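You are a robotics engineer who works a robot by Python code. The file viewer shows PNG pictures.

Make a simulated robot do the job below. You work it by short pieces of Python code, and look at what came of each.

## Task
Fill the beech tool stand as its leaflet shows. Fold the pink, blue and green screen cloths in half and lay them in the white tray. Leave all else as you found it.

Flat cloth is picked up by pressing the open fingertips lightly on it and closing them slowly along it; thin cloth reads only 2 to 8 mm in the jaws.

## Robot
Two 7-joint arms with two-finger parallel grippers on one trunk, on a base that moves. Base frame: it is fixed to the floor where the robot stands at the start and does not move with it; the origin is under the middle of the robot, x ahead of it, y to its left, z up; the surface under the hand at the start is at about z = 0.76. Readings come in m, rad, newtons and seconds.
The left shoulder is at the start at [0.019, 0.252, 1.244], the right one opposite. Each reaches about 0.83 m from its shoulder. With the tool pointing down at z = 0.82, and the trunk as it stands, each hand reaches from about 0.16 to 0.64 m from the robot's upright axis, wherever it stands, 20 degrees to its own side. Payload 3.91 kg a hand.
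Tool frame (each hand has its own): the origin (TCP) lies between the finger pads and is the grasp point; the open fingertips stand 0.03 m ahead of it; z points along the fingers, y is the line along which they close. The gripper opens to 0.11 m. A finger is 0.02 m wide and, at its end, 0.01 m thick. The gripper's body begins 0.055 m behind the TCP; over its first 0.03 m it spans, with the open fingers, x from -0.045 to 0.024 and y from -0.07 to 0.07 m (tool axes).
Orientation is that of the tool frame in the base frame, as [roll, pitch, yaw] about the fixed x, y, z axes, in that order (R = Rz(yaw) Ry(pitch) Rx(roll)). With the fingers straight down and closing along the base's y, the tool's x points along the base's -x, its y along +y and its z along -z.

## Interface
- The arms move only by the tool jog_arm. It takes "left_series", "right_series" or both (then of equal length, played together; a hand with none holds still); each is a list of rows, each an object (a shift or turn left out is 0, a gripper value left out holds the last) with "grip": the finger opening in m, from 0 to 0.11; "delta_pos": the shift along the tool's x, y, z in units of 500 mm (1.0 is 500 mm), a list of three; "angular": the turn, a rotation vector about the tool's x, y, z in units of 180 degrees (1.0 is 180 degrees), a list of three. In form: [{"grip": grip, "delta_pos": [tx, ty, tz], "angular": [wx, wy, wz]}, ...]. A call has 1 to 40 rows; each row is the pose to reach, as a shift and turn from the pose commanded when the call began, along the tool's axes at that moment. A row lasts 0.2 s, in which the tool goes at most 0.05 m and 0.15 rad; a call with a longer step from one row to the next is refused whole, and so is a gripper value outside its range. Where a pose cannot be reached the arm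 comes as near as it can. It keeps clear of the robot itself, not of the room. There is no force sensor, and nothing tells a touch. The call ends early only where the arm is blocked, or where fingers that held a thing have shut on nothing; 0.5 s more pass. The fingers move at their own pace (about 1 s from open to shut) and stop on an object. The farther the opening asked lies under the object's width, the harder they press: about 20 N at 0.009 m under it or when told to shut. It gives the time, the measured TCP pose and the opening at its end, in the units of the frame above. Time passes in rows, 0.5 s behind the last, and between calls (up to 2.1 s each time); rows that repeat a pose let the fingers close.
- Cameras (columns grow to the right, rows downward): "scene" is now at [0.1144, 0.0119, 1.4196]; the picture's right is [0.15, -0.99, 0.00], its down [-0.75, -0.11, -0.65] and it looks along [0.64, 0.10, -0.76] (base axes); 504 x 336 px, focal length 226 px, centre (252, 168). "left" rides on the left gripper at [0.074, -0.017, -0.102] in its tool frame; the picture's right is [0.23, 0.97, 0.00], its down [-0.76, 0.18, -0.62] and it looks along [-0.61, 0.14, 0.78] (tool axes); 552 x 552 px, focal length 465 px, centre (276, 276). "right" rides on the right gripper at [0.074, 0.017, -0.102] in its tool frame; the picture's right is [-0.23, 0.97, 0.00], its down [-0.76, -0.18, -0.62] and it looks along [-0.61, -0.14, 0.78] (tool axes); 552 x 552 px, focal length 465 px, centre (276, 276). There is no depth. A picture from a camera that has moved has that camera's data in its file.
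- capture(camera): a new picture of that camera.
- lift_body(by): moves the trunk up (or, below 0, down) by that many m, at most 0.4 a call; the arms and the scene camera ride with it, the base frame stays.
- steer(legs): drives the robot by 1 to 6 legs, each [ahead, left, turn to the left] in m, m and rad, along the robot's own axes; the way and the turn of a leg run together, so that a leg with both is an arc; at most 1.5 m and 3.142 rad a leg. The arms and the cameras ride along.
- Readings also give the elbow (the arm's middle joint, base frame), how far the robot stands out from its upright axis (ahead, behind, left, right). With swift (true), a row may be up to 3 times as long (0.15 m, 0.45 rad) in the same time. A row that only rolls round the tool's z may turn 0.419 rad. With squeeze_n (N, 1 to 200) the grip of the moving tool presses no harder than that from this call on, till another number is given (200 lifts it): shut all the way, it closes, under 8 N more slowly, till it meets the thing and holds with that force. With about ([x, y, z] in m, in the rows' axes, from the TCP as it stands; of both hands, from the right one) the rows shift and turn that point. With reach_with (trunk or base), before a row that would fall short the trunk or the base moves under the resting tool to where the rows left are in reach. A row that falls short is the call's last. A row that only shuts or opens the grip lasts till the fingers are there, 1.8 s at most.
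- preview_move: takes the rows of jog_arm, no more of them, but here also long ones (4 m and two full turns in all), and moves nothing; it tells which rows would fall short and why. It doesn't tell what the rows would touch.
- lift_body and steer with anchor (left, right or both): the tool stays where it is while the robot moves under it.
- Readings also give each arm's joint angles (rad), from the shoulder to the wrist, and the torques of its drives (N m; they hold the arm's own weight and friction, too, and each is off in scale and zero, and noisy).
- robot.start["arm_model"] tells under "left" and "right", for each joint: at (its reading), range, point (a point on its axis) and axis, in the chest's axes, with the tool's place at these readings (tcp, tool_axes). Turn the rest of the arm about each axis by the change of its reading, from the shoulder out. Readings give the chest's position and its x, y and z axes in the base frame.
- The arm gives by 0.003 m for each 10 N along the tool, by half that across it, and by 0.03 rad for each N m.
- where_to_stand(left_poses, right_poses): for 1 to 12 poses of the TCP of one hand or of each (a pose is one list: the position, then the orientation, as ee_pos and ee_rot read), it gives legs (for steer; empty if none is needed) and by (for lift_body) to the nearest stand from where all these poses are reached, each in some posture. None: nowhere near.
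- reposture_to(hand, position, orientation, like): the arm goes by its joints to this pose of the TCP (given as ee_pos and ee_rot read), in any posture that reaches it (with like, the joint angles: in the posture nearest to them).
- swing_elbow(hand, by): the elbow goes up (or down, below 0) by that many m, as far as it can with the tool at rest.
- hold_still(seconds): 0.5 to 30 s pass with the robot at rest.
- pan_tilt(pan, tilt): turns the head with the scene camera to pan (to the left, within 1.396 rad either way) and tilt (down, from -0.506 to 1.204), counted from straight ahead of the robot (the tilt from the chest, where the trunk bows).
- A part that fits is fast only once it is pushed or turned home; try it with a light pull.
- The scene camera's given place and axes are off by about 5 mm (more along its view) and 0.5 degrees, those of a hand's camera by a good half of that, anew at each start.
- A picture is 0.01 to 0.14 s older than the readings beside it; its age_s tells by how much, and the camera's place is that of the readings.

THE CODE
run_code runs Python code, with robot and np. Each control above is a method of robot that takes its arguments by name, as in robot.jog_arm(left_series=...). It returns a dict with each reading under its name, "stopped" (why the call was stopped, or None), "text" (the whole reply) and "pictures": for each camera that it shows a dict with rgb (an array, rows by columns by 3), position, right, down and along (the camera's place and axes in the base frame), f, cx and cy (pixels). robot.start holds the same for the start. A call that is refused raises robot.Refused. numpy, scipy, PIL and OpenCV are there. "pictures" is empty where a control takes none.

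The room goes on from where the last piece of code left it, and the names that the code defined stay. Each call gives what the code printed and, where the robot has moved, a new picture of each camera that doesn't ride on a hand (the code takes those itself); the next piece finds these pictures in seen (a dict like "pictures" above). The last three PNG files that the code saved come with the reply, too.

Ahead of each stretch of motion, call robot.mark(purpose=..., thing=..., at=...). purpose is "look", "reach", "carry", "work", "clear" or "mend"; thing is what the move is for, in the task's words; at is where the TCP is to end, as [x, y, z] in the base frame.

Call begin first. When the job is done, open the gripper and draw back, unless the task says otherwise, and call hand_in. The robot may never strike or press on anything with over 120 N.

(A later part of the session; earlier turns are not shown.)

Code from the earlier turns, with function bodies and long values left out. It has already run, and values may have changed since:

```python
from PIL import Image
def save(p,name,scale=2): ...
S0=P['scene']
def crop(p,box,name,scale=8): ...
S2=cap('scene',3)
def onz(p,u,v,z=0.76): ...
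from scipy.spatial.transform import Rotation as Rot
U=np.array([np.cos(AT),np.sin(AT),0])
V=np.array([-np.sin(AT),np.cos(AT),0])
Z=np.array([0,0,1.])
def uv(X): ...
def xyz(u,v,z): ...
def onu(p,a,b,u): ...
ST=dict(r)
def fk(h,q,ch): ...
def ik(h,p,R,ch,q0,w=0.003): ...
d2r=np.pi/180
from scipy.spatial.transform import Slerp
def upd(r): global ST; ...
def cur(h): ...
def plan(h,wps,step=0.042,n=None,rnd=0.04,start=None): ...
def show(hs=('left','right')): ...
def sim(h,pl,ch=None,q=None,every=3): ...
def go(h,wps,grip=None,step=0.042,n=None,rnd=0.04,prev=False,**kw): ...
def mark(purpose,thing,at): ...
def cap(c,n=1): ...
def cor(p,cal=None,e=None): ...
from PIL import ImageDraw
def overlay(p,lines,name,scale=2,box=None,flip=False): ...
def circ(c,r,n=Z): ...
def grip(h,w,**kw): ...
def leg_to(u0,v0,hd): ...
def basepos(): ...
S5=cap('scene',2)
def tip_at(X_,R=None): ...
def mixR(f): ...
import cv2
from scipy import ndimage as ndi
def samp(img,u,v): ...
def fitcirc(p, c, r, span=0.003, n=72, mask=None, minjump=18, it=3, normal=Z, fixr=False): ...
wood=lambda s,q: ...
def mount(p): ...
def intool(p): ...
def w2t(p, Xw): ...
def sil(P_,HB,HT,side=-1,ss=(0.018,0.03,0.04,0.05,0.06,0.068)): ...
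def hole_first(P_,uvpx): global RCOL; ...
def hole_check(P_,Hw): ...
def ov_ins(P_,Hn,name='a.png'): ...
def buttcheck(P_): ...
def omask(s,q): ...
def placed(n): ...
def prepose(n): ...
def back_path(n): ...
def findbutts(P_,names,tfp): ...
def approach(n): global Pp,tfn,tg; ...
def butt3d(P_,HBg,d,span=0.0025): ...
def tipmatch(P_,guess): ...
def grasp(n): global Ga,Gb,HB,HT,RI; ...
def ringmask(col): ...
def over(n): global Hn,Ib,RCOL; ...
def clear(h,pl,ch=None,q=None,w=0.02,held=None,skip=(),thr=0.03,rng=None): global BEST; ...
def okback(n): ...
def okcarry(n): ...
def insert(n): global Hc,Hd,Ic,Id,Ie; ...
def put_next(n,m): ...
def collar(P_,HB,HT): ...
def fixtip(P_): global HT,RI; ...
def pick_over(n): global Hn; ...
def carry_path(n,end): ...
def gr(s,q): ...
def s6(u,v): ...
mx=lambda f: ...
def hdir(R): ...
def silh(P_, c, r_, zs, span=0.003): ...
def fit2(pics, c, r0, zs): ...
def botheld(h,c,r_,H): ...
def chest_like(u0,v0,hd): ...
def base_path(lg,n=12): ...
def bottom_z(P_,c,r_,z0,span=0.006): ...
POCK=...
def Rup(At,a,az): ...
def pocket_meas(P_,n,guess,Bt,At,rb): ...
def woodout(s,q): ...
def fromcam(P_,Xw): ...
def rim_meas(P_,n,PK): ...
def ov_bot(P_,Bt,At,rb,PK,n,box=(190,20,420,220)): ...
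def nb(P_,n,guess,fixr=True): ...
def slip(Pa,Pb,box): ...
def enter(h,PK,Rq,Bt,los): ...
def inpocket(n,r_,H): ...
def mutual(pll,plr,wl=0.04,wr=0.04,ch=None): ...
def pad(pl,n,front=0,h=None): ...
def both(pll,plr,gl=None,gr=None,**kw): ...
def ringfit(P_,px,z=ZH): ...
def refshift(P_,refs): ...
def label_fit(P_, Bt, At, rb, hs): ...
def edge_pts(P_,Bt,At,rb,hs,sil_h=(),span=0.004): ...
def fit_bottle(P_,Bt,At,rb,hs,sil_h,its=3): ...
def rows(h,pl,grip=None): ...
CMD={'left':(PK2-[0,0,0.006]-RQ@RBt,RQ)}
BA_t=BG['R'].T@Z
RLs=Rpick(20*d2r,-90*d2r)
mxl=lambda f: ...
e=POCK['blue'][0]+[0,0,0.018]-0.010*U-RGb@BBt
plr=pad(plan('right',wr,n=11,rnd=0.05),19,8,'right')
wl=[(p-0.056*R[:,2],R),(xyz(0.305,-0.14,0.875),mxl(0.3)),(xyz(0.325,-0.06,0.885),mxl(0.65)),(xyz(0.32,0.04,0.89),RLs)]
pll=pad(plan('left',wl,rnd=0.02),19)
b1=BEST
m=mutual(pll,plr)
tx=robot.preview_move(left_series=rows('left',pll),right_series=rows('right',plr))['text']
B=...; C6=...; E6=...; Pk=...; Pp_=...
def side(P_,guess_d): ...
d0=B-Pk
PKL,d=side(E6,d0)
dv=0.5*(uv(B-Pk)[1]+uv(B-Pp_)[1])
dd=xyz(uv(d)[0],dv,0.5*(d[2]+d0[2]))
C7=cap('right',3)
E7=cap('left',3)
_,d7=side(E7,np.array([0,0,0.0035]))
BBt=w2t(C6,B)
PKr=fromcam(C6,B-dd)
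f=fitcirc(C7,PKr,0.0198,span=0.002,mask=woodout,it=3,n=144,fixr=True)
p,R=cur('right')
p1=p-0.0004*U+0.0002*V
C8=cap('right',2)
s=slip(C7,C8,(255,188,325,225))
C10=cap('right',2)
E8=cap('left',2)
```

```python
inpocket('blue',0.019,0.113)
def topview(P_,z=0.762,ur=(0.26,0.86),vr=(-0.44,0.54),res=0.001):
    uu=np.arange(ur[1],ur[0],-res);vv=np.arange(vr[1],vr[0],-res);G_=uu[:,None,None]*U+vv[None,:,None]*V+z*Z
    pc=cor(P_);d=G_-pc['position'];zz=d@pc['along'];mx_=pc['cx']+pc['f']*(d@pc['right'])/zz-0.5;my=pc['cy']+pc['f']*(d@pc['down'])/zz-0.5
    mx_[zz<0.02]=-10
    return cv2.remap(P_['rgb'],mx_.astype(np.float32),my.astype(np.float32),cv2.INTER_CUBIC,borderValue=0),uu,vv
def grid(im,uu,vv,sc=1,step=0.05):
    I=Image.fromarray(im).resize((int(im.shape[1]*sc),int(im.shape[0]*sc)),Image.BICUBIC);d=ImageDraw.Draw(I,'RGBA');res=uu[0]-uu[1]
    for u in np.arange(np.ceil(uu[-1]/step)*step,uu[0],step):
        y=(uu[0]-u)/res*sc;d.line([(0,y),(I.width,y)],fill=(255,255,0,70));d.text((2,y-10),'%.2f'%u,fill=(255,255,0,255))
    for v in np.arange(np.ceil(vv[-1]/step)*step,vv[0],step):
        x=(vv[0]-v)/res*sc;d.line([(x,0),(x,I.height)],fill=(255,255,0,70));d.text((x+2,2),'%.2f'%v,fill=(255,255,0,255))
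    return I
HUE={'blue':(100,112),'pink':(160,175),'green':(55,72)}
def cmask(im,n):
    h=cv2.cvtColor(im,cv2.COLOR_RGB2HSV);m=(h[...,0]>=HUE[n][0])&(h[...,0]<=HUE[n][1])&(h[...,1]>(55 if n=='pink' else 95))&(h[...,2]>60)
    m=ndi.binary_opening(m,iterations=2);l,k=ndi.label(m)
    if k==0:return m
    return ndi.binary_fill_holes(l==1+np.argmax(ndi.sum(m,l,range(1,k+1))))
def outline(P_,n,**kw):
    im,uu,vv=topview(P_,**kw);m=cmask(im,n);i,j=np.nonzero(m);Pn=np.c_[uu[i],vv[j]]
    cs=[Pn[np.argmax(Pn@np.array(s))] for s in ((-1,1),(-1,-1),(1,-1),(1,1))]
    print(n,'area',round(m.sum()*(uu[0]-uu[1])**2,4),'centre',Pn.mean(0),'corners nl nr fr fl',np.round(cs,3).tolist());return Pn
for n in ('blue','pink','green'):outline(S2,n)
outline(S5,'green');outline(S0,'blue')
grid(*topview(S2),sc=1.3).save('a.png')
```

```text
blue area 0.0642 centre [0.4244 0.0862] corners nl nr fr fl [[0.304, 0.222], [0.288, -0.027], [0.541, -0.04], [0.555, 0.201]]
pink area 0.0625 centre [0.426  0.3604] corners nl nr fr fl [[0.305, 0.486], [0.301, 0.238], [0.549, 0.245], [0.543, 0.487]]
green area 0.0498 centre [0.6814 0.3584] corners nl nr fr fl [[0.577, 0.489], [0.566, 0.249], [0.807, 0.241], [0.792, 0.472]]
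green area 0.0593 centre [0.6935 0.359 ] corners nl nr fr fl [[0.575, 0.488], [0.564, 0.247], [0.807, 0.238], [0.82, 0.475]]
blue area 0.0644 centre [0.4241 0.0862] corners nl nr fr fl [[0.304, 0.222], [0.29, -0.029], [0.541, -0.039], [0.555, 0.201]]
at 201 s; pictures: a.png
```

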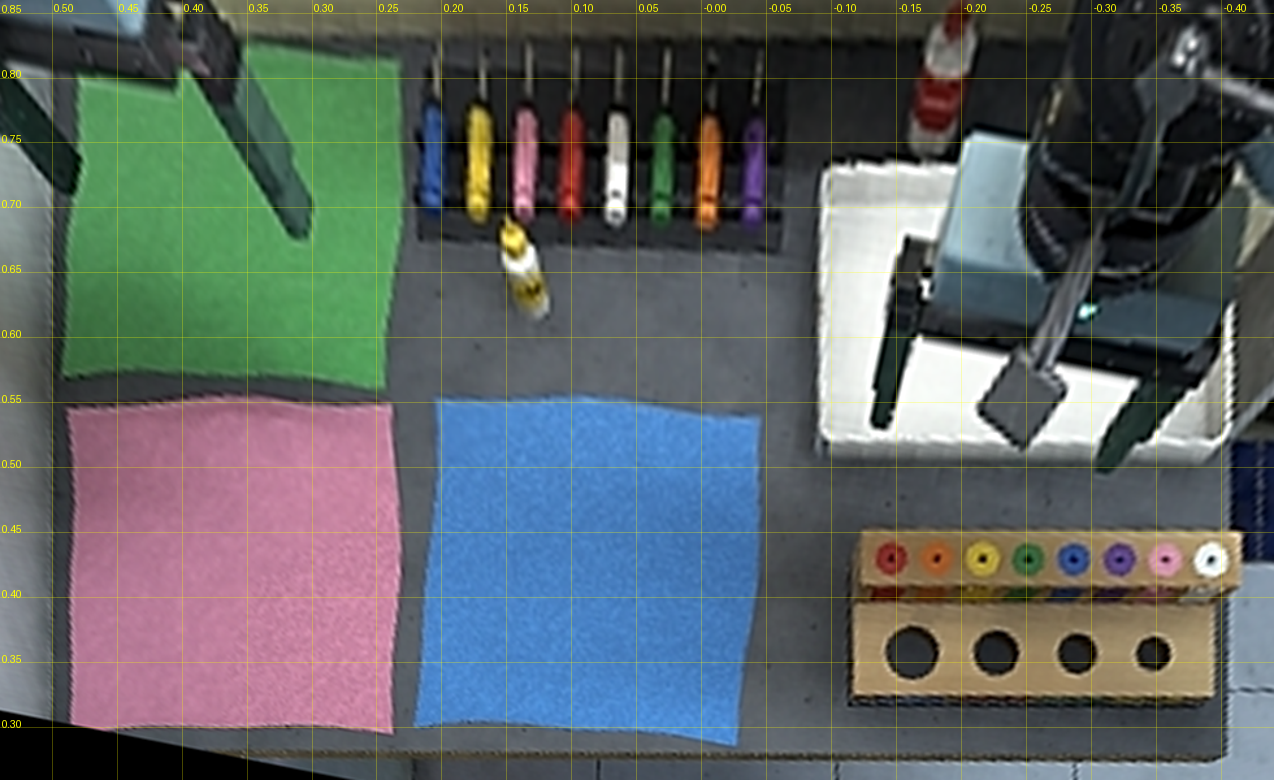

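```python
def Rc(h,a=0.,yaw=0.,lean=0.):
    z=U*np.sin(a)-Z*np.cos(a);x=V*(1 if h=='left' else -1);R=np.c_[x,np.cross(z,x),z]
    R=Rot.from_rotvec(U*lean).as_matrix()@R
    return Rot.from_rotvec(Z*yaw).as_matrix()@R
def tipp(h,u,v,z,a=0.,yaw=0.):
    R=Rc(h,a*d2r,yaw*d2r);return (xyz(u,v,z)-0.03*R[:,2],R)
chC=chest_like(0.03,-0.14,0.0)
seq={'left':[tipp('left',0.43,0.18,0.86),tipp('left',0.43,0.18,0.762),tipp('left',0.45,0.18,0.90,10),tipp('left',0.61,0.14,0.925,40),tipp('left',0.66,-0.146,0.915,45),tipp('left',0.665,-0.146,0.87,45),tipp('left',0.60,-0.146,0.815,30),tipp('left',0.545,-0.146,0.772,12)],
     'right':[tipp('right',0.42,-0.007,0.91),tipp('right',0.42,-0.007,0.762),tipp('right',0.45,-0.007,0.90,10),tipp('right',0.61,-0.047,0.925,40),tipp('right',0.66,-0.333,0.915,45),tipp('right',0.665,-0.333,0.87,45),tipp('right',0.60,-0.333,0.815,30),tipp('right',0.545,-0.333,0.772,12)]}
PL={}
for h in seq:
    q=np.array(ST[h+'_joint angles'])
    if h=='right':
        p,R=cur('right');pl0=plan('right',[(p-0.05*R[:,2],R),(xyz(0.29,-0.13,0.945),Rc('right'))]);q=sim('right',pl0,every=5);print('--')
    for k in range(2):q,e=ik(h,*seq[h][0],chC,q)
    PL[h]=plan(h,seq[h][1:],start=seq[h][0],n=36,rnd=0.02);clear(h,PL[h],ch=chC,q=q,w=0.01,skip=('table','tray'));sim(h,PL[h],ch=chC,q=q,every=5)
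```

```text
left rows 36 ikerr 0.0 margin [1.48 0.49 1.41 0.25 1.61 0.27 2.29] {'fore/sd_red': (0.027, 35), 'body/shelf': (0.022, 25)}
0 0.0 [ 1.16  1.11 -0.81  2.18  1.25 -1.73 -0.67] tcp [0.43  0.18  0.876] elb [0.218 0.401 1.028] wr [0.43  0.18  1.066]
5 0.0 [ 1.08  1.11 -0.84  2.16  1.13 -1.61 -0.68] tcp [0.435 0.18  0.839] elb [0.209 0.401 1.018] wr [0.424 0.18  1.029]
10 0.0 [ 1.25  1.08 -0.75  2.23  1.1  -1.67 -0.65] tcp [0.483 0.17  0.934] elb [0.233 0.398 1.037] wr [0.425 0.17  1.115]
15 0.0 [ 1.3   0.89 -0.83  2.07  0.68 -1.46 -0.67] tcp [0.592 0.133 0.948] elb [0.276 0.358 1.007] wr [0.469 0.133 1.093]
20 0.0 [ 1.4   0.51 -0.99  1.94  0.45 -1.6  -0.55] tcp [ 0.614 -0.001  0.942] elb [0.348 0.256 0.98 ] wr [ 0.486 -0.001  1.082]
25 0.0 [ 1.49  0.15 -1.12  1.63  0.29 -1.6  -0.46] tcp [ 0.637 -0.135  0.937] elb [0.386 0.137 0.983] wr [ 0.503 -0.135  1.072]
30 0.0 [ 1.36  0.12 -1.14  1.58  0.37 -1.62 -0.44] tcp [ 0.591 -0.146  0.846] elb [0.363 0.128 0.946] wr [ 0.492 -0.146  1.008]
35 0.0 [ 1.29  0.09 -1.08  1.52  0.59 -1.74 -0.48] tcp [ 0.539 -0.146  0.801] elb [0.35  0.118 0.929] wr [ 0.499 -0.146  0.987]
0 0.0 [ 1.93 -0.18 -1.99  1.77 -2.41  1.63 -0.95] tcp [ 0.324 -0.156  0.847] elb [ 0.285 -0.415  1.1  ] wr [ 0.191 -0.146  0.982]
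5 0.0 [ 2.06 -0.11 -1.9   1.91 -2.22  1.47 -1.39] tcp [ 0.299 -0.148  0.889] elb [ 0.293 -0.439  1.145] wr [ 0.193 -0.165  1.046]
10 0.0 [ 2.13 -0.04 -1.81  1.84 -1.89  1.29 -2.11] tcp [ 0.295 -0.14   0.914] elb [ 0.295 -0.459  1.17 ] wr [ 0.237 -0.166  1.093]
15 0.0 [ 2.13 -0.08 -1.71  1.63 -1.54  1.39 -2.88] tcp [ 0.291 -0.132  0.939] elb [ 0.293 -0.445  1.172] wr [ 0.281 -0.14   1.129]
17 0.0047 [ 2.04 -0.1  -1.61  1.59 -1.57  1.53 -3.  ] tcp [ 0.29  -0.13   0.945] elb [ 0.293 -0.439  1.148] wr [ 0.286 -0.131  1.135]
--
right rows 36 ikerr 0.0191 margin [0.55 0.17 0.   0.61 0.41 0.54 0.  ] {'body/shelf': (0.022, 25), 'body/standhi': (0.029, 35), 'cam/sd_red': (0.008, 5)}
0 0.0062 [ 2.04 -0.14 -1.67  1.55 -1.57  1.47 -3.  ] tcp [ 0.42  -0.007  0.926] elb [ 0.42  -0.316  1.145] wr [ 0.414 -0.008  1.116]
5 0.007 [ 2.   -0.23 -2.03  1.44 -1.57  1.12 -3.  ] tcp [ 0.421 -0.007  0.799] elb [ 0.411 -0.287  1.122] wr [ 0.412 -0.009  0.989]
10 0.0 [ 2.24 -0.17 -1.86  1.55 -1.55  1.28 -2.99] tcp [ 0.452 -0.009  0.93 ] elb [ 0.411 -0.305  1.204] wr [ 0.414 -0.009  1.117]
15 0.0 [ 2.31 -0.13 -2.02  1.51 -1.92  1.17 -2.92] tcp [ 0.572 -0.042  0.946] elb [ 0.411 -0.32   1.223] wr [ 0.46  -0.042  1.099]
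20 0.0 [ 2.37  0.18 -2.15  1.77 -2.15  1.07 -2.85] tcp [ 0.611 -0.167  0.943] elb [ 0.413 -0.425  1.238] wr [ 0.483 -0.167  1.084]
25 0.0 [ 2.42  0.53 -2.3   1.9  -2.35  0.91 -2.93] tcp [ 0.635 -0.308  0.937] elb [ 0.378 -0.538  1.238] wr [ 0.501 -0.308  1.073]
30 0.0 [ 2.31  0.55 -2.37  1.89 -2.28  0.83 -2.98] tcp [ 0.595 -0.333  0.849] elb [ 0.383 -0.547  1.203] wr [ 0.493 -0.333  1.01 ]
35 0.0191 [ 2.35  0.4  -2.57  1.9  -1.97  0.66 -3.  ] tcp [ 0.539 -0.333  0.801] elb [ 0.398 -0.506  1.22 ] wr [ 0.478 -0.328  0.981]
at 201 s; pictures: none, as the robot has not moved
```

```python
def Rc(h,a=0.,yaw=0.,lean=0.):
    z=U*np.sin(a)-Z*np.cos(a);x=V;R=np.c_[x,np.cross(z,x),z]
    R=Rot.from_rotvec(U*lean).as_matrix()@R
    return Rot.from_rotvec(Z*yaw).as_matrix()@R
h='right'
seq[h]=[tipp('right',0.42,-0.007,0.91),tipp('right',0.42,-0.007,0.762),tipp('right',0.45,-0.007,0.90,10),tipp('right',0.61,-0.047,0.925,40),tipp('right',0.66,-0.333,0.915,45),tipp('right',0.665,-0.333,0.87,45),tipp('right',0.60,-0.333,0.815,30),tipp('right',0.545,-0.333,0.772,12)]
p,R=cur('right');mxr=lambda f:Slerp([0,1],Rot.from_matrix([R,Rc('right')]))(f).as_matrix()
wr=[(p-0.055*R[:,2],R),(xyz(0.285,-0.15,0.925),mxr(0.3)),(xyz(0.29,-0.125,0.95),Rc('right'))]
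pl0=plan('right',wr,rnd=0.025);clear('right',pl0,w=0.047,rng=(1,0),skip=('in_blue',));q=sim('right',pl0,every=4);mutual([cur('left')]*len(pl0),pl0,0.07)
for k in range(2):q,e=ik(h,*seq[h][0],chC,q)
PL[h]=plan(h,seq[h][1:],start=seq[h][0],n=36,rnd=0.02);clear(h,PL[h],ch=chC,q=q,w=0.01,skip=('table','tray'));sim(h,PL[h],ch=chC,q=q,every=5)
print(robot.preview_move(right_series=rows('right',pl0))['text'])
```

```text
right rows 17 ikerr 0.0 margin [1.01 0.2  0.57 0.68 0.45 0.07 2.05] {'tip/in_red': (0.021, 1), 'tip/cap_red': (0.028, 1), 'tip/cap_blue': (0.021, 1)}
0 0.0 [ 1.93 -0.18 -1.99  1.77 -2.41  1.63 -0.95] tcp [ 0.324 -0.156  0.847] elb [ 0.285 -0.415  1.1  ] wr [ 0.191 -0.146  0.983]
4 0.0 [ 1.93 -0.19 -1.75  1.8  -2.2   1.85 -0.75] tcp [ 0.289 -0.151  0.909] elb [ 0.284 -0.411  1.106] wr [ 0.18  -0.124  1.062]
8 0.0 [ 1.85 -0.19 -1.55  1.69 -2.06  1.93 -0.49] tcp [ 0.286 -0.143  0.932] elb [ 0.281 -0.41   1.088] wr [ 0.217 -0.108  1.105]
12 0.0 [ 1.77 -0.19 -1.39  1.59 -1.97  1.94 -0.21] tcp [ 0.288 -0.133  0.942] elb [ 0.277 -0.412  1.066] wr [ 0.26  -0.111  1.129]
16 0.0 [ 1.7  -0.17 -1.26  1.55 -1.92  1.91  0.04] tcp [ 0.29  -0.125  0.95 ] elb [ 0.274 -0.419  1.047] wr [ 0.29  -0.125  1.14 ]
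arm to arm 0.05
right rows 36 ikerr 0.0 margin [1.13 0.23 1.   0.61 0.3  0.14 2.59] {'elbow/sd_green': (0.028, 5), 'elbow/sd_blue': (0.009, 5), 'elbow/sd_purple': (-0.001, 5), 'elbow/sd_pink': (-0.001, 5), 'elbow/sd_white': (0.008, 5), 'fore/sd_red': (0.013, 5), 'fore/sd_orange': (0.019, 5), 'fore/sd_yellow': (0.025, 5), 'fore/sd_green': (0.023, 5), 'fore/sd_blue': (0.025, 5), 'body/shelf': (0.021, 25)}
0 0.0 [ 1.66 -0.17 -1.3   1.53 -1.96  1.87  0.02] tcp [ 0.42  -0.007  0.926] elb [ 0.399 -0.304  1.036] wr [ 0.42  -0.007  1.116]
5 0.0 [ 1.5  -0.15 -1.48  1.41 -2.12  1.64 -0.06] tcp [ 0.421 -0.007  0.799] elb [ 0.376 -0.312  0.982] wr [ 0.42  -0.007  0.989]
10 0.0 [ 1.72 -0.15 -1.36  1.55 -2.1   1.82  0.01] tcp [ 0.452 -0.009  0.93 ] elb [ 0.405 -0.311  1.051] wr [ 0.414 -0.009  1.117]
15 0.0 [ 1.83 -0.04 -1.48  1.51 -2.41  1.62 -0.08] tcp [ 0.572 -0.042  0.946] elb [ 0.419 -0.347  1.079] wr [ 0.46  -0.042  1.099]
20 0.0 [ 1.82  0.32 -1.51  1.77 -2.49  1.51 -0.13] tcp [ 0.611 -0.167  0.943] elb [ 0.413 -0.467  1.078] wr [ 0.483 -0.167  1.084]
25 0.0 [ 1.8   0.7  -1.5   1.9  -2.5   1.3  -0.26] tcp [ 0.635 -0.308  0.937] elb [ 0.361 -0.583  1.084] wr [ 0.501 -0.308  1.073]
30 0.0 [ 1.69  0.76 -1.56  1.89 -2.41  1.24 -0.3 ] tcp [ 0.595 -0.333  0.849] elb [ 0.342 -0.598  1.058] wr [ 0.493 -0.333  1.01 ]
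35 0.0 [ 1.66  0.74 -1.57  1.83 -2.1   1.32 -0.41] tcp [ 0.539 -0.333  0.801] elb [ 0.343 -0.592  1.047] wr [ 0.499 -0.333  0.987]
every row is in reach
at 201 s; pictures: scene
```

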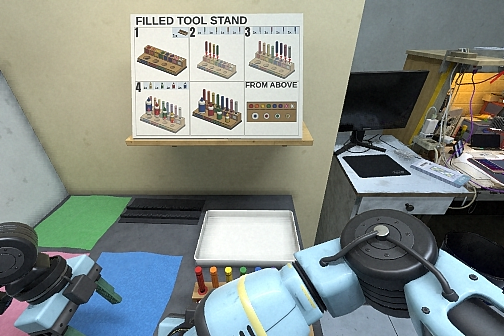

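```python
mark('reach','blue cloth',xyz(0.418,-0.007,0.95))
go('right',wr,rnd=0.025,grip=[0.047]*5+[0.05]*(len(pl0)-5))
upd(robot.swing_elbow(hand='right',by=0.11));show(['right'])
lg=leg_to(0.03,-0.135,0.0);print(lg);worst=9
for b in base_path(lg,4):
    ch=chest_like(*b)
    for h in ('left','right'):
        q=np.array(ST[h+'_joint angles']);p,R,_=fk(h,q,ch);clear(h,[(p,R)],ch=ch,q=q,w=0.06,thr=0.04);worst=min(worst,BEST)
if worst>0.015:
    r=upd(robot.steer(legs=[lg]));print(r['stopped'],basepos());show()
    F1=cap('left',2);F2=cap('right',2)
    Image.fromarray(np.hstack([F1['rgb'],F2['rgb']])).save('a.png')
```

```text
right uvz [ 0.2903 -0.1253  0.9502] z [-0.006  0.005 -1.   ] w 0.05 elb [ 0.291 -0.433  1.114] q [1.927, -0.119, -1.484, 1.553, -1.667, 1.662, 0.094]
right uvz [ 0.2902 -0.1256  0.95  ] z [-0.008  0.001 -1.   ] w 0.05 elb [ 0.281 -0.424  1.217] q [2.285, -0.15, -1.824, 1.553, -1.297, 1.29, 0.059]
[0.1293395412575905, 0.11849765370546361, -0.0020000000000000018]
left rows 1 ikerr 0.0 margin [1.87 1.44 1.88 0.45 1.35 0.51 2.2 ] {}
right rows 1 ikerr 0.0 margin [0.68 0.25 0.74 0.96 1.57 0.72 2.94] {'tip/sd_red': (0.039, 0)}
left rows 1 ikerr 0.0 margin [1.87 1.44 1.88 0.45 1.35 0.51 2.2 ] {}
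right rows 1 ikerr 0.0 margin [0.68 0.25 0.74 0.96 1.57 0.72 2.94] {}
left rows 1 ikerr 0.0 margin [1.87 1.44 1.88 0.45 1.35 0.51 2.2 ] {}
right rows 1 ikerr 0.0 margin [0.68 0.25 0.74 0.96 1.57 0.72 2.94] {}
left rows 1 ikerr 0.0 margin [1.87 1.44 1.88 0.45 1.35 0.51 2.2 ] {'elbow/wallL': (0.029, 0)}
right rows 1 ikerr 0.0 margin [0.68 0.25 0.74 0.96 1.57 0.72 2.94] {}
None [ 0.0281 -0.13    0.003 ]
left uvz [0.4501 0.1612 0.8893] z [-0.004 -0.346 -0.938] w 0.0699 elb [0.209 0.413 1.026] q [1.096, 1.121, -0.688, 2.068, 1.513, -1.499, -0.808]
right uvz [ 0.4194 -0.0041  0.9497] z [-0.008  0.001 -1.   ] w 0.05 elb [ 0.41  -0.304  1.216] q [2.283, -0.15, -1.824, 1.552, -1.299, 1.292, 0.059]
at 208 s; pictures: scene, a.png
```

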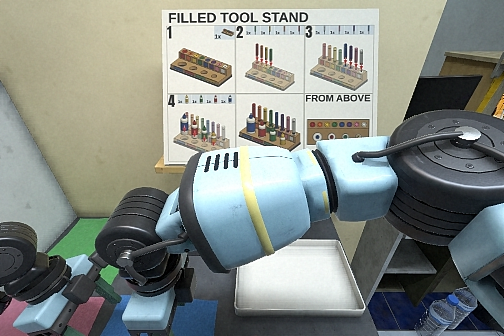

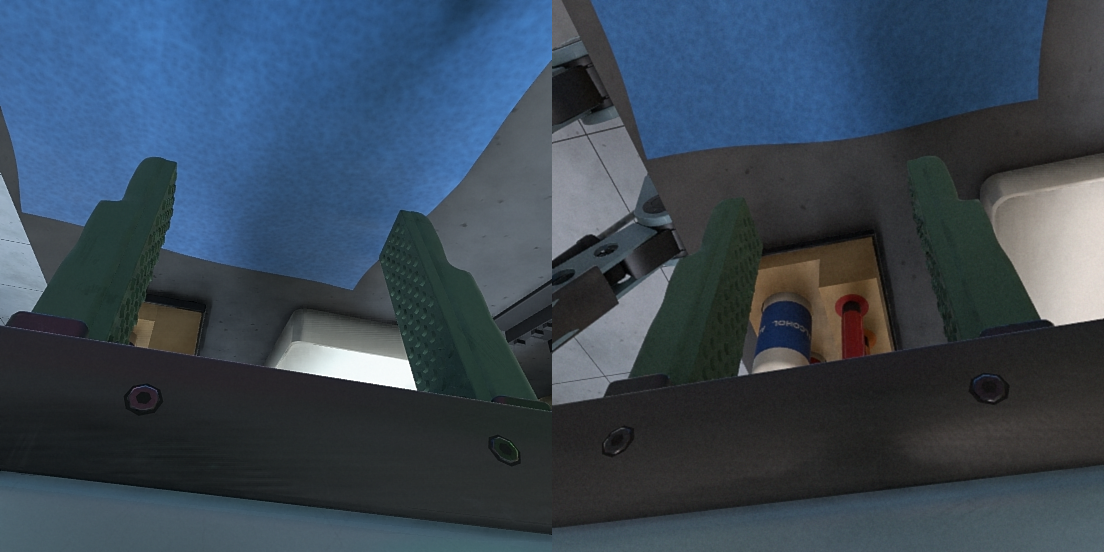

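```python
for P_,pxs in ((F1,((19,212),(355,289))),(F2,((97,159),(487,99)))):
    c=[uv(onz(cor(P_),*px,0.761)) for px in pxs];print(c,np.mean(c,0),np.linalg.norm(c[0]-c[1]))
YAW=-3.5
PIN={'left':(0.431,0.182),'right':(0.4175,-0.008)}
pll=plan('left',[tipp('left',*PIN['left'],0.80,0,YAW),tipp('left',*PIN['left'],0.772,0,YAW)],n=8);plr=plan('right',[tipp('right',*PIN['right'],0.772,0,YAW)],n=8)
clear('left',pll,w=0.05,skip=('table',));b1=BEST;clear('right',plr,w=0.05,skip=('table',),thr=0.05);m=mutual(pll,plr,0.05,0.05)
tx=robot.preview_move(left_series=rows('left',pll),right_series=rows('right',plr))['text'];print(tx)
if 'every row' in tx and min(b1,BEST)>0.02 and m>0.015:
    mark('reach','blue cloth',plr[-1][0]-[0,0,0.012]);both(pll,plr,0.05,0.05,squeeze_n=200)
    F3=cap('left',2);F4=cap('right',2);Image.fromarray(np.hstack([F3['rgb'],F4['rgb']])).save('a.png')
    print(ST['left_joint torques'],ST['right_joint torques'])
```

```text
[array([ 0.2897, -0.0214,  0.761 ]), array([ 0.5448, -0.0382,  0.761 ])] [ 0.4173 -0.0298  0.761 ] 0.25568731917656073
[array([ 0.2897, -0.033 ,  0.761 ]), array([ 0.5394, -0.0512,  0.761 ])] [ 0.4146 -0.0421  0.761 ] 0.2503181313365835
left rows 8 ikerr 0.0 margin [1.87 1.45 1.67 0.39 1.38 0.38 2.2 ] {'elbow/wallL': (0.026, 0)}
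right rows 8 ikerr 0.0 margin [0.7  0.18 0.51 0.96 1.36 0.73 2.85] {}
arm to arm 0.037
every row is in reach
left uvz [0.4306 0.182  0.8017] z [ 0.002 -0.    -1.   ] w 0.0498 elb [0.212 0.4   1.   ] q [1.051, 1.054, -0.892, 2.091, 1.091, -1.59, -0.764]
right uvz [ 0.4179 -0.0078  0.802 ] z [-0.002 -0.002 -1.   ] w 0.05 elb [ 0.413 -0.284  1.13 ] q [2.032, -0.218, -2.044, 1.457, -1.506, 1.103, 0.148]
[10.3, 6.56, 10.09, 4.31, -0.07, 0.06, 0.05] [16.56, 1.99, 9.46, 1.09, 0.31, -0.01, -0.06]
at 210 s; pictures: scene, a.png
```

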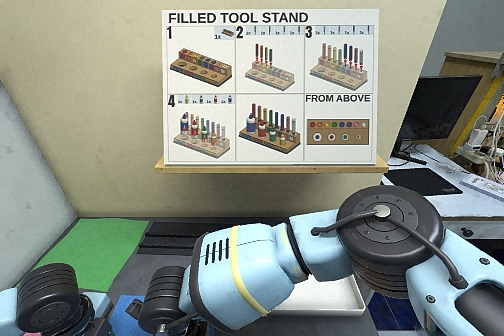

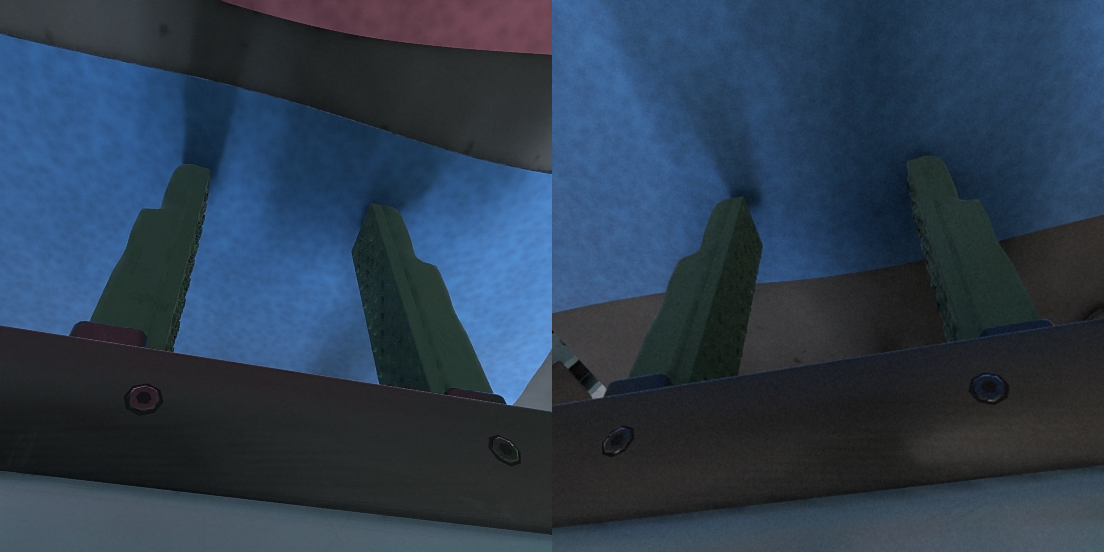

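```python
mark('work','blue cloth',cur('right')[0]-[0,0,0.014])
z0={h:cur(h)[0][2] for h in ('left','right')}
def down(h,dz,n=3):
    p,R=cur(h);return [(p-[0,0,dz*f],R) for f in ((0.55,0.85,1.0) if n==3 else np.linspace(0,1,n+1)[1:])]
cmd={h:down(h,0.014)[-1] for h in z0}
both(down('left',0.014),down('right',0.014))
for h in z0:print(h,'short by mm',(cur(h)[0][2]-cmd[h][0][2])*1000,ST[h+'_joint torques'])
F5=cap('left',2);F6=cap('right',2);Image.fromarray(np.hstack([F5['rgb'],F6['rgb']])).save('a.png')
```

```text
left uvz [0.4306 0.1824 0.7932] z [ 0.006  0.004 -1.   ] w 0.0496 elb [0.211 0.399 0.997] q [1.035, 1.049, -0.901, 2.077, 1.068, -1.571, -0.77]
right uvz [ 0.4169 -0.0084  0.7888] z [-0.002 -0.002 -1.   ] w 0.0498 elb [ 0.412 -0.282  1.121] q [2.005, -0.227, -2.063, 1.436, -1.522, 1.087, 0.147]
left short by mm 5.50000000000006 [7.24, 4.81, 5.64, 1.21, -0.29, 0.15, 0.07]
right short by mm 0.7999999999999119 [15.62, 0.38, 8.57, 2.32, 0.51, 0.02, 0.01]
at 211 s; pictures: scene, a.png
```

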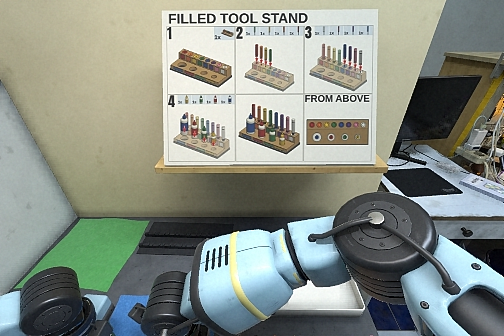

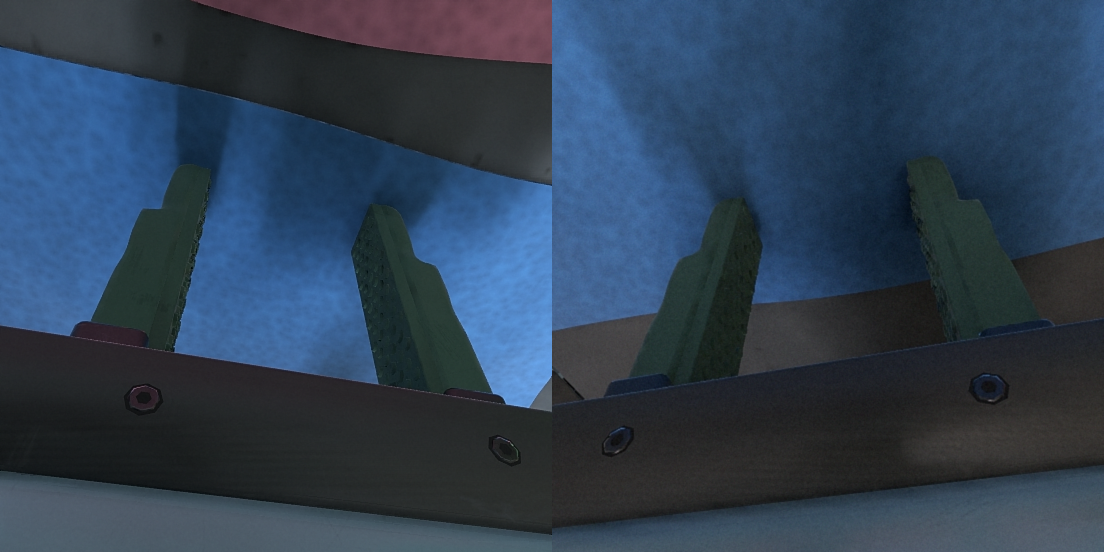

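```python
def rel(h,dw,n=1,g=None):
    R=cur(h)[1];out=[]
    for i in range(n):
        row={'delta_pos':[float(x) for x in R.T@np.array(dw)*(i+1)/n/0.5]}
        if g is not None:row['grip']=float(g[i] if np.ndim(g) else g)
        out.append(row)
    return out
r=upd(robot.jog_arm(left_series=rel('left',[0,0,0.003]),right_series=rel('right',[0,0,-0.0025])));print(r['stopped']);show()
cmd['left']=(cmd['left'][0]+[0,0,0.003],cmd['left'][1]);cmd['right']=(cmd['right'][0]-[0,0,0.0025],cmd['right'][1])
for h in z0:print(h,'short by mm',(cur(h)[0][2]-cmd[h][0][2])*1000,ST[h+'_joint torques'])
```

```text
None
left uvz [0.4305 0.1823 0.7934] z [ 0.006  0.004 -1.   ] w 0.0496 elb [0.211 0.399 0.997] q [1.037, 1.049, -0.901, 2.077, 1.07, -1.573, -0.77]
right uvz [ 0.417  -0.0083  0.7887] z [-0.002 -0.003 -1.   ] w 0.0498 elb [ 0.412 -0.281  1.12 ] q [2.005, -0.229, -2.063, 1.433, -1.52, 1.091, 0.145]
left short by mm 2.7000000000000357 [9.49, 5.94, 8.28, 4.4, 0.05, -0.14, 0.1]
right short by mm 3.1999999999998696 [13.94, -0.47, 7.4, -0.25, -0.16, -0.43, -0.06]
at 211 s; pictures: scene
```

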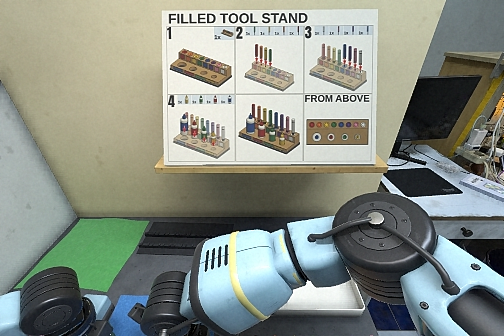

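```python
gs=[0.044,0.038,0.032,0.026,0.02,0.014,0.008,0.0]
r=upd(robot.jog_arm(left_series=[{'grip':g} for g in gs],right_series=[{'grip':g} for g in gs]));print(r['stopped'],ST['t']);show()
F7=cap('left',2);F8=cap('right',2);Image.fromarray(np.hstack([F7['rgb'],F8['rgb']])).resize((1656,828),Image.LANCZOS).save('a.png')
```

```text
None 215.0
left uvz [0.4311 0.1825 0.7933] z [ 0.001  0.003 -1.   ] w 0.0022 elb [0.212 0.398 0.996] q [1.038, 1.047, -0.899, 2.073, 1.073, -1.576, -0.768]
right uvz [ 0.4182 -0.0074  0.789 ] z [ 0.002 -0.    -1.   ] w 0.0064 elb [ 0.412 -0.282  1.121] q [2.005, -0.227, -2.063, 1.436, -1.527, 1.086, 0.15]
at 215 s; pictures: scene, a.png
```

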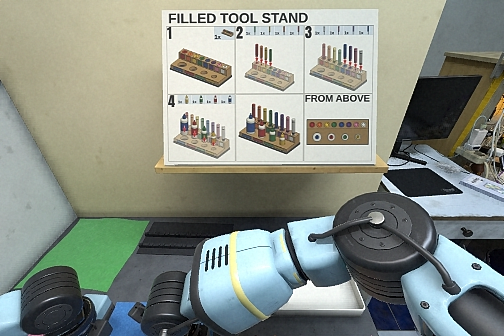

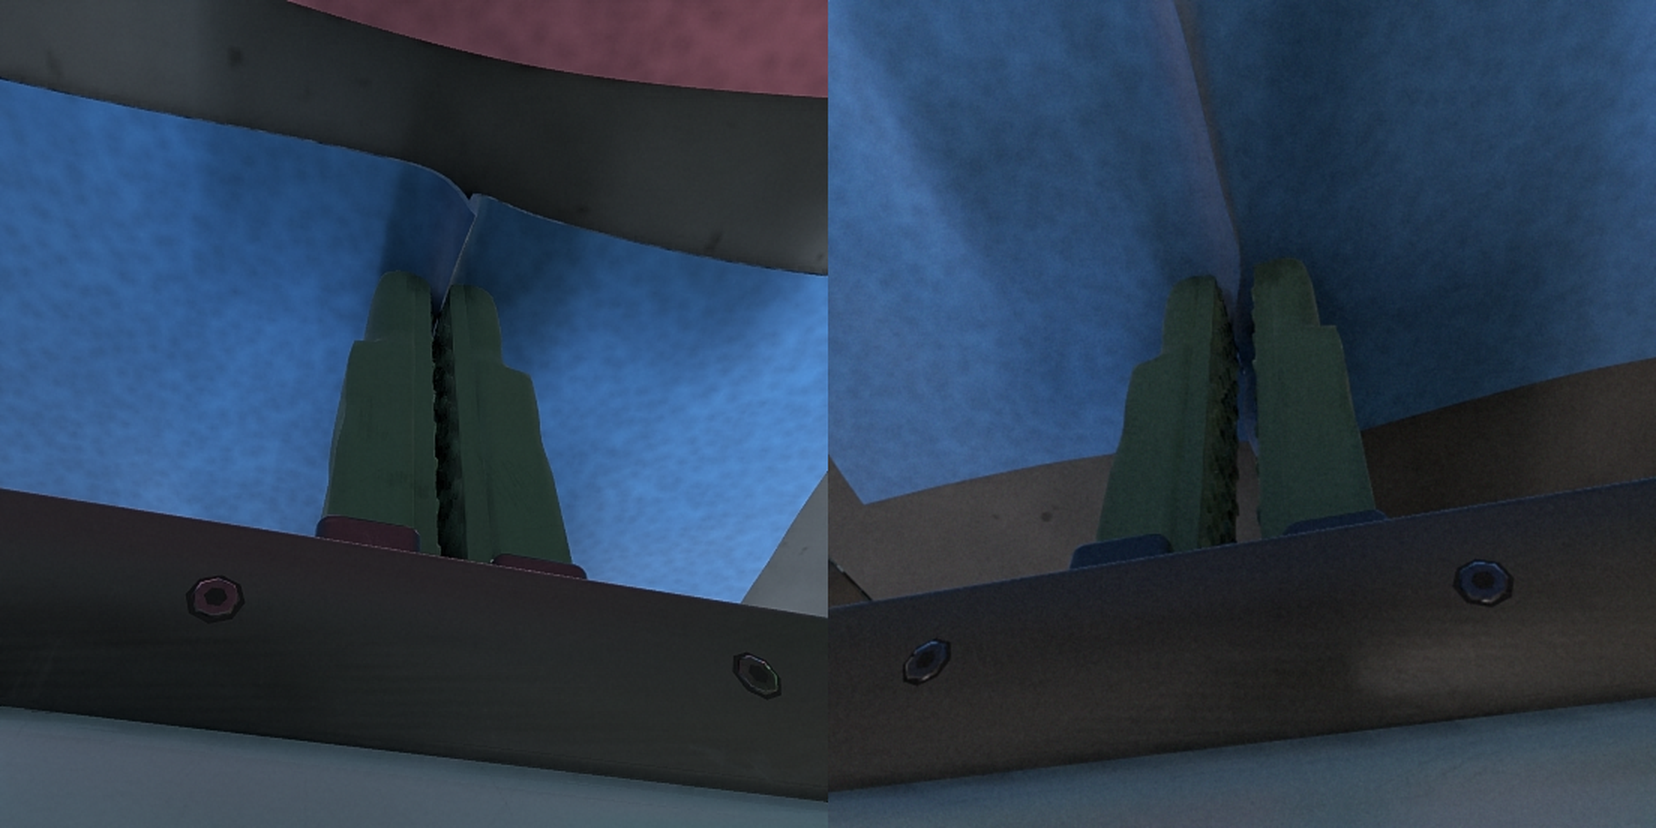

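```python
def ftip(h): p,R=cur(h);return p+0.03*R[:,2]
def pair_init():
    global PAIR
    l,r_=ftip('left'),ftip('right');d=uv(l-r_);PAIR=dict(half=np.hypot(d[0],d[1])/2,dz={'left':l[2]-0.761,'right':r_[2]-0.761});print(PAIR,'yaw',np.degrees(np.arctan2(-d[0],d[1])),'mid',uv((l+r_)/2))
def pair(u,v,z,a=0.,yaw=0.,half=None):
    half=PAIR['half'] if half is None else half;e=-np.sin(yaw*d2r),np.cos(yaw*d2r)
    return {h:tipp(h,u+s*half*e[0],v+s*half*e[1],z+PAIR['dz'][h],a,yaw) for h,s in (('left',1),('right',-1))}
def pair_plan(W,step=0.035,rnd=0.03,n=None):
    wp=[pair(*w) for w in W]
    if n is None:n=max(len(plan(h,[w[h] for w in wp],step=step,rnd=rnd)) for h in ('left','right'))
    return [plan(h,[w[h] for w in wp],n=n,rnd=rnd) for h in ('left','right')]
def pair_ok(pll,plr,skip=('table',),w=0.01,lim=0.01):
    clear('left',pll,w=w,skip=skip);b1=BEST;clear('right',plr,w=w,skip=skip);m=mutual(pll,plr,w,w)
    c=dict(CMD);tx=robot.preview_move(left_series=rows('left',pll),right_series=rows('right',plr))['text'];CMD.update(c);print(tx)
    return 'every row' in tx and min(b1,BEST)>lim and m>0.01
def pics(name='a.png'):
    a,b=cap('left',2),cap('right',2);Image.fromarray(np.hstack([a['rgb'],b['rgb']])).resize((1435,718),Image.LANCZOS).save(name);return a,b
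pair_init();CMD.update(cmd)
pll,plr=pair_plan([(0.4245,0.0875,0.85,0,-3.9),(0.45,0.085,0.905,8,0)],step=0.025)
if pair_ok(pll,plr):
    mark('work','blue cloth',plr[-1][0]);both(pll,plr);F9,F10=pics()
```

```text
{'half': np.float64(0.09522300612161254), 'dz': {'left': np.float64(0.002300140268449047), 'right': np.float64(-0.001999961951826168)}} yaw -3.900146737205429 mid [0.4247 0.0876 0.7612]
left rows 9 ikerr 0.0 margin [1.71 1.45 1.68 0.27 1.59 0.22 2.24] {}
right rows 9 ikerr 0.0 margin [0.68 0.18 0.52 0.94 1.35 0.77 2.84] {}
arm to arm 0.037
every row is in reach
left uvz [0.4464 0.1801 0.9382] z [ 0.135  0.    -0.991] w 0.0022 elb [0.232 0.408 1.039] q [1.258, 1.093, -0.724, 2.244, 1.274, -1.798, -0.621]
right uvz [ 0.4452 -0.0107  0.9338] z [ 0.141 -0.003 -0.99 ] w 0.0025 elb [ 0.41  -0.304  1.218] q [2.293, -0.152, -1.887, 1.578, -1.443, 1.241, 0.12]
at 218 s; pictures: scene, a.png
```

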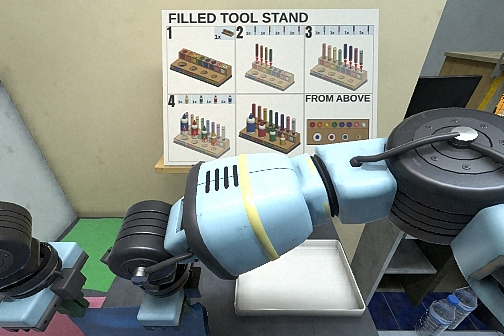

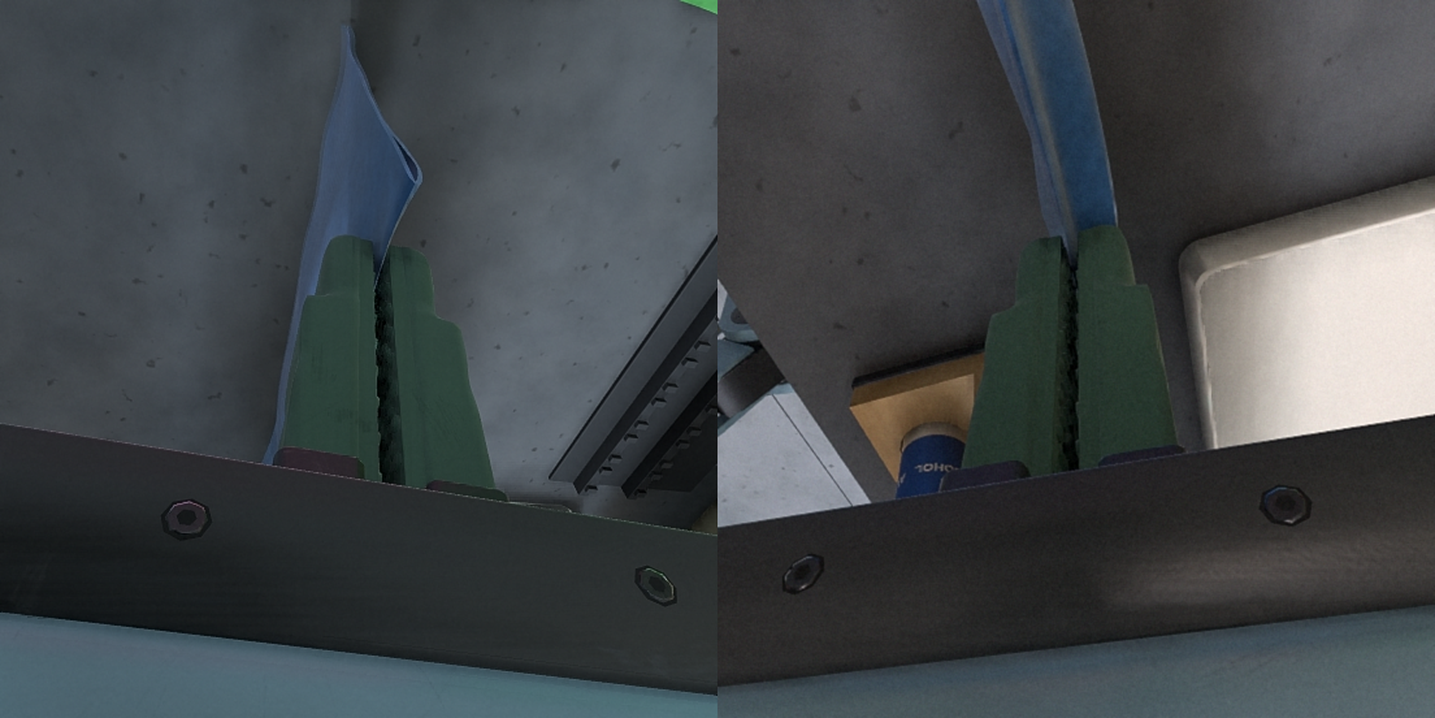

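```python
VT=-0.238
pll,plr=pair_plan([(0.59,0.05,0.925,36,0),(0.645,-0.12,0.92,44,0),(0.664,VT,0.912,45,0),(0.666,VT,0.89,45,0)],step=0.03,rnd=0.05)
if pair_ok(pll,plr):
    mark('carry','blue cloth',tipp('right',0.55,VT-0.095,0.772,15)[0]);both(pll,plr);F11,F12=pics()
    S7=cap('scene',2);crop(S7,(150,150,450,336),'s.png',3.5)
```

```text
left rows 19 ikerr 0.0 margin [1.47 0.51 1.42 0.28 1.63 0.22 2.33] {'body/shelf': (0.02, 14)}
right rows 19 ikerr 0.0 margin [0.51 0.25 0.16 0.63 0.42 0.78 2.67] {'body/shelf': (0.023, 13)}
arm to arm 0.037
every row is in reach
left uvz [ 0.645  -0.1427  0.9126] z [ 0.706 -0.004 -0.708] w 0.0022 elb [0.384 0.131 0.978] q [1.477, 0.108, -1.148, 1.534, 0.26, -1.531, -0.445]
right uvz [ 0.6452 -0.3323  0.9067] z [ 0.709  0.005 -0.706] w 0.0025 elb [ 0.37  -0.567  1.186] q [2.246, 0.66, -2.176, 1.859, -2.461, 0.923, 0.096]
at 225 s; pictures: scene, a.png, s.png
```

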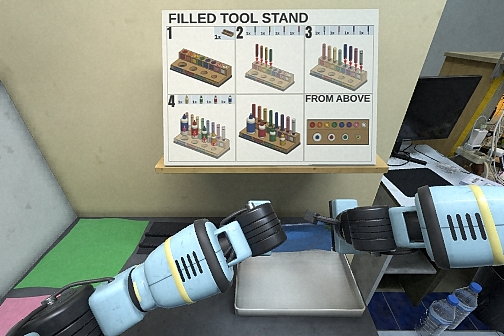

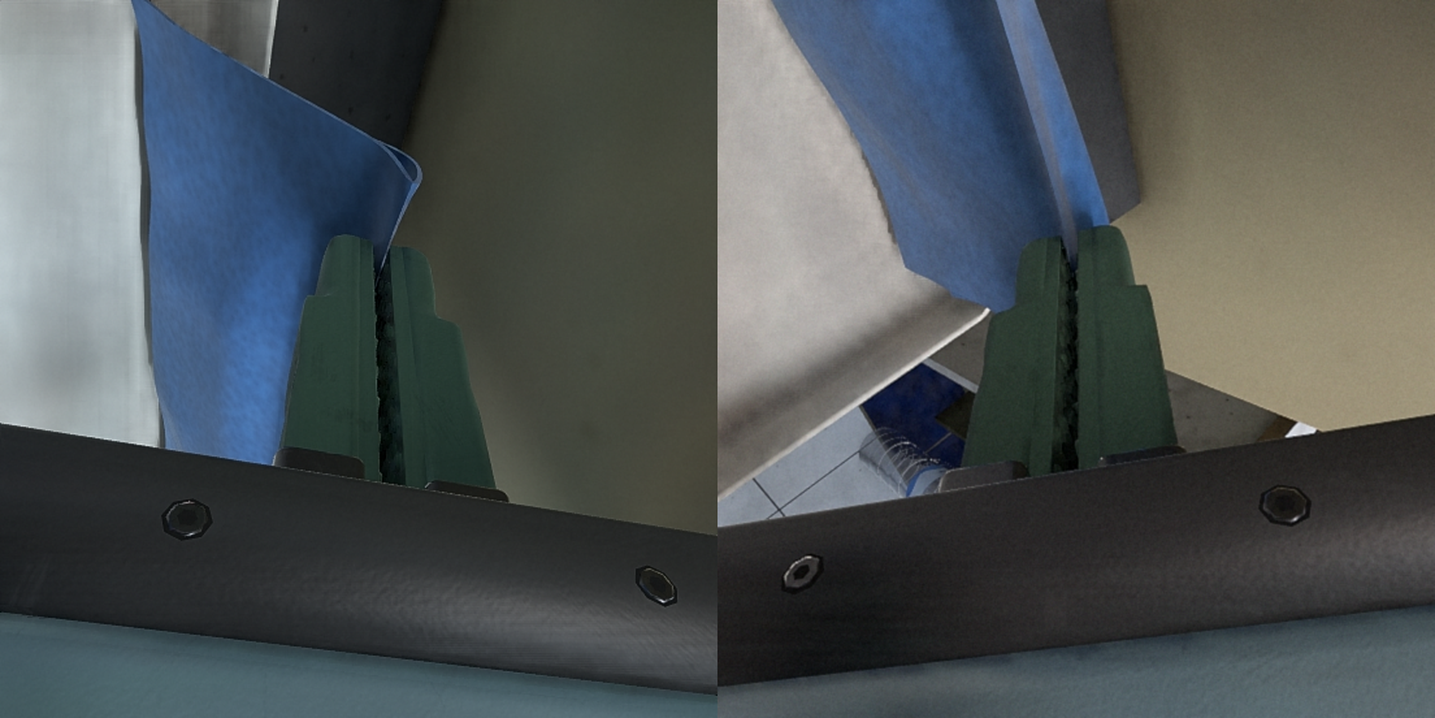

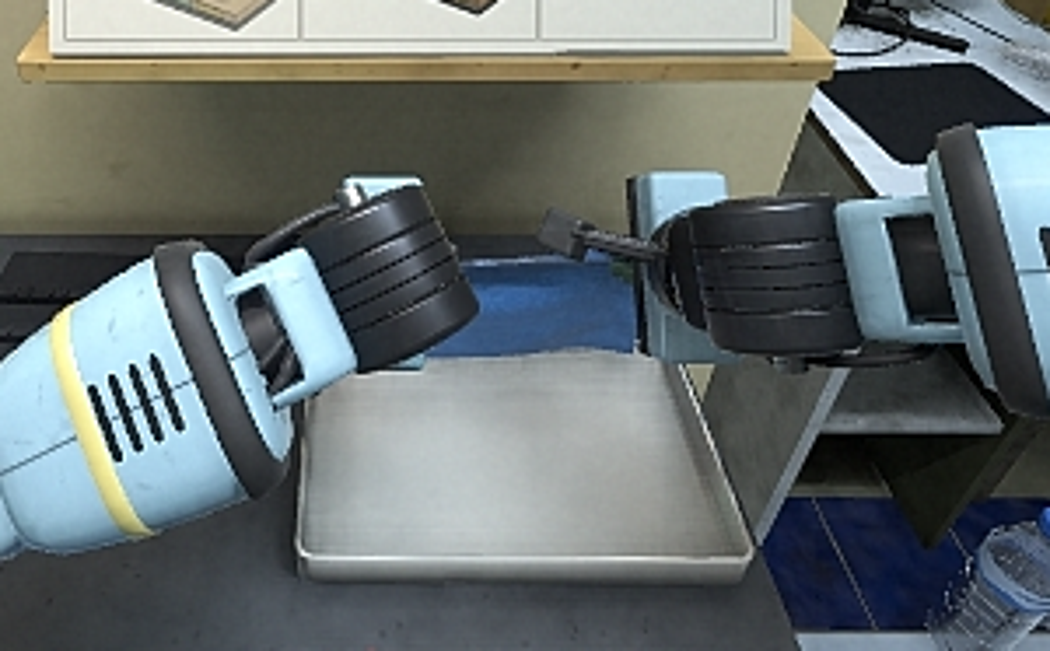

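```python
for u_ in (0.665,0.675,0.685):
    print(u_,'scene',uv(onu(cor(S7),150+520/3.5,150+353/3.5,u_)),'right corner',uv(onu(cor(F12),144,205,u_)),'left edge',uv(onu(cor(F11),112,150,u_)))
LAY=[(0.652,VT,0.868,43,0),(0.60,VT,0.818,30,0),(0.548,VT,0.773,15,0)]
pll,plr=pair_plan(LAY,step=0.016,rnd=0.02);ok=pair_ok(pll,plr,skip=('table','tray'));sim('left',pll,every=5);sim('right',plr,every=5)
```

```text
0.665 scene [ 0.665  -0.263   0.7868] right corner [ 0.665  -0.3563  0.7858] left edge [ 0.665  -0.1693  0.7843]
0.675 scene [ 0.675  -0.2661  0.7741] right corner [ 0.675  -0.3684  0.7601] left edge [ 0.675  -0.1789  0.7669]
0.685 scene [ 0.685  -0.2692  0.7615] right corner [ 0.685  -0.3805  0.7344] left edge [ 0.685  -0.1885  0.7494]
left rows 14 ikerr 0.0 margin [1.5  0.49 1.41 0.94 2.31 0.29 2.54] {'fore/sd_red': (0.027, 13)}
right rows 14 ikerr 0.0 margin [0.73 1.03 0.31 0.61 0.4  1.07 2.85] {}
arm to arm 0.037
every row is in reach
0 0.0 [ 1.46  0.11 -1.15  1.54  0.26 -1.53 -0.44] tcp [ 0.641 -0.143  0.906] elb [0.382 0.131 0.975] wr [ 0.508 -0.142  1.042]
5 0.0 [ 1.39  0.11 -1.15  1.57  0.36 -1.62 -0.44] tcp [ 0.597 -0.143  0.858] elb [0.368 0.132 0.952] wr [ 0.493 -0.143  1.017]
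10 0.0 [ 1.32  0.1  -1.12  1.56  0.5  -1.69 -0.45] tcp [ 0.557 -0.143  0.82 ] elb [0.356 0.128 0.936] wr [ 0.49  -0.143  0.998]
13 0.0 [ 1.29  0.09 -1.1   1.54  0.55 -1.72 -0.46] tcp [ 0.54  -0.143  0.804] elb [0.351 0.126 0.929] wr [ 0.491 -0.143  0.988]
0 0.0 [ 2.24  0.66 -2.18  1.87 -2.46  0.93  0.1 ] tcp [ 0.641 -0.333  0.901] elb [ 0.37  -0.567  1.184] wr [ 0.508 -0.333  1.036]
5 0.0 [ 2.21  0.66 -2.22  1.9  -2.31  0.92  0.04] tcp [ 0.597 -0.333  0.854] elb [ 0.371 -0.566  1.175] wr [ 0.493 -0.333  1.012]
10 0.0 [ 2.18  0.64 -2.25  1.88 -2.07  0.9  -0.09] tcp [ 0.557 -0.333  0.815] elb [ 0.375 -0.561  1.167] wr [ 0.49  -0.333  0.993]
13 0.0 [ 2.16  0.63 -2.26  1.86 -1.96  0.89 -0.16] tcp [ 0.54  -0.333  0.8  ] elb [ 0.377 -0.558  1.161] wr [ 0.491 -0.333  0.984]
at 225 s; pictures: scene
```

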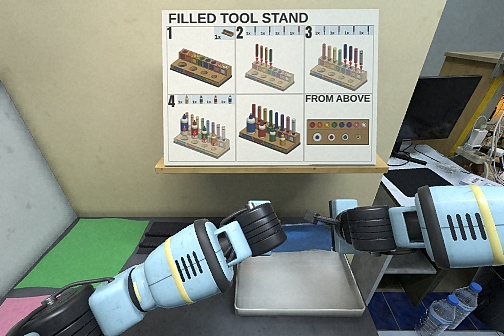

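```python
LAY=[(0.65,VT,0.870,43,0),(0.595,VT,0.818,30,0),(0.544,VT,0.773,15,0)]
pll,plr=pair_plan(LAY,step=0.016,rnd=0.02)
both(pll,plr);F13,F14=pics()
```

```text
left uvz [ 0.5368 -0.1423  0.8051] z [ 0.263  0.004 -0.965] w 0.0022 elb [0.348 0.126 0.927] q [1.281, 0.091, -1.1, 1.553, 0.538, -1.733, -0.461]
right uvz [ 0.5359 -0.3329  0.8012] z [ 0.259  0.001 -0.966] w 0.0027 elb [ 0.373 -0.566  1.151] q [2.117, 0.66, -2.194, 1.88, -1.99, 0.942, -0.171]
at 228 s; pictures: scene, a.png
```

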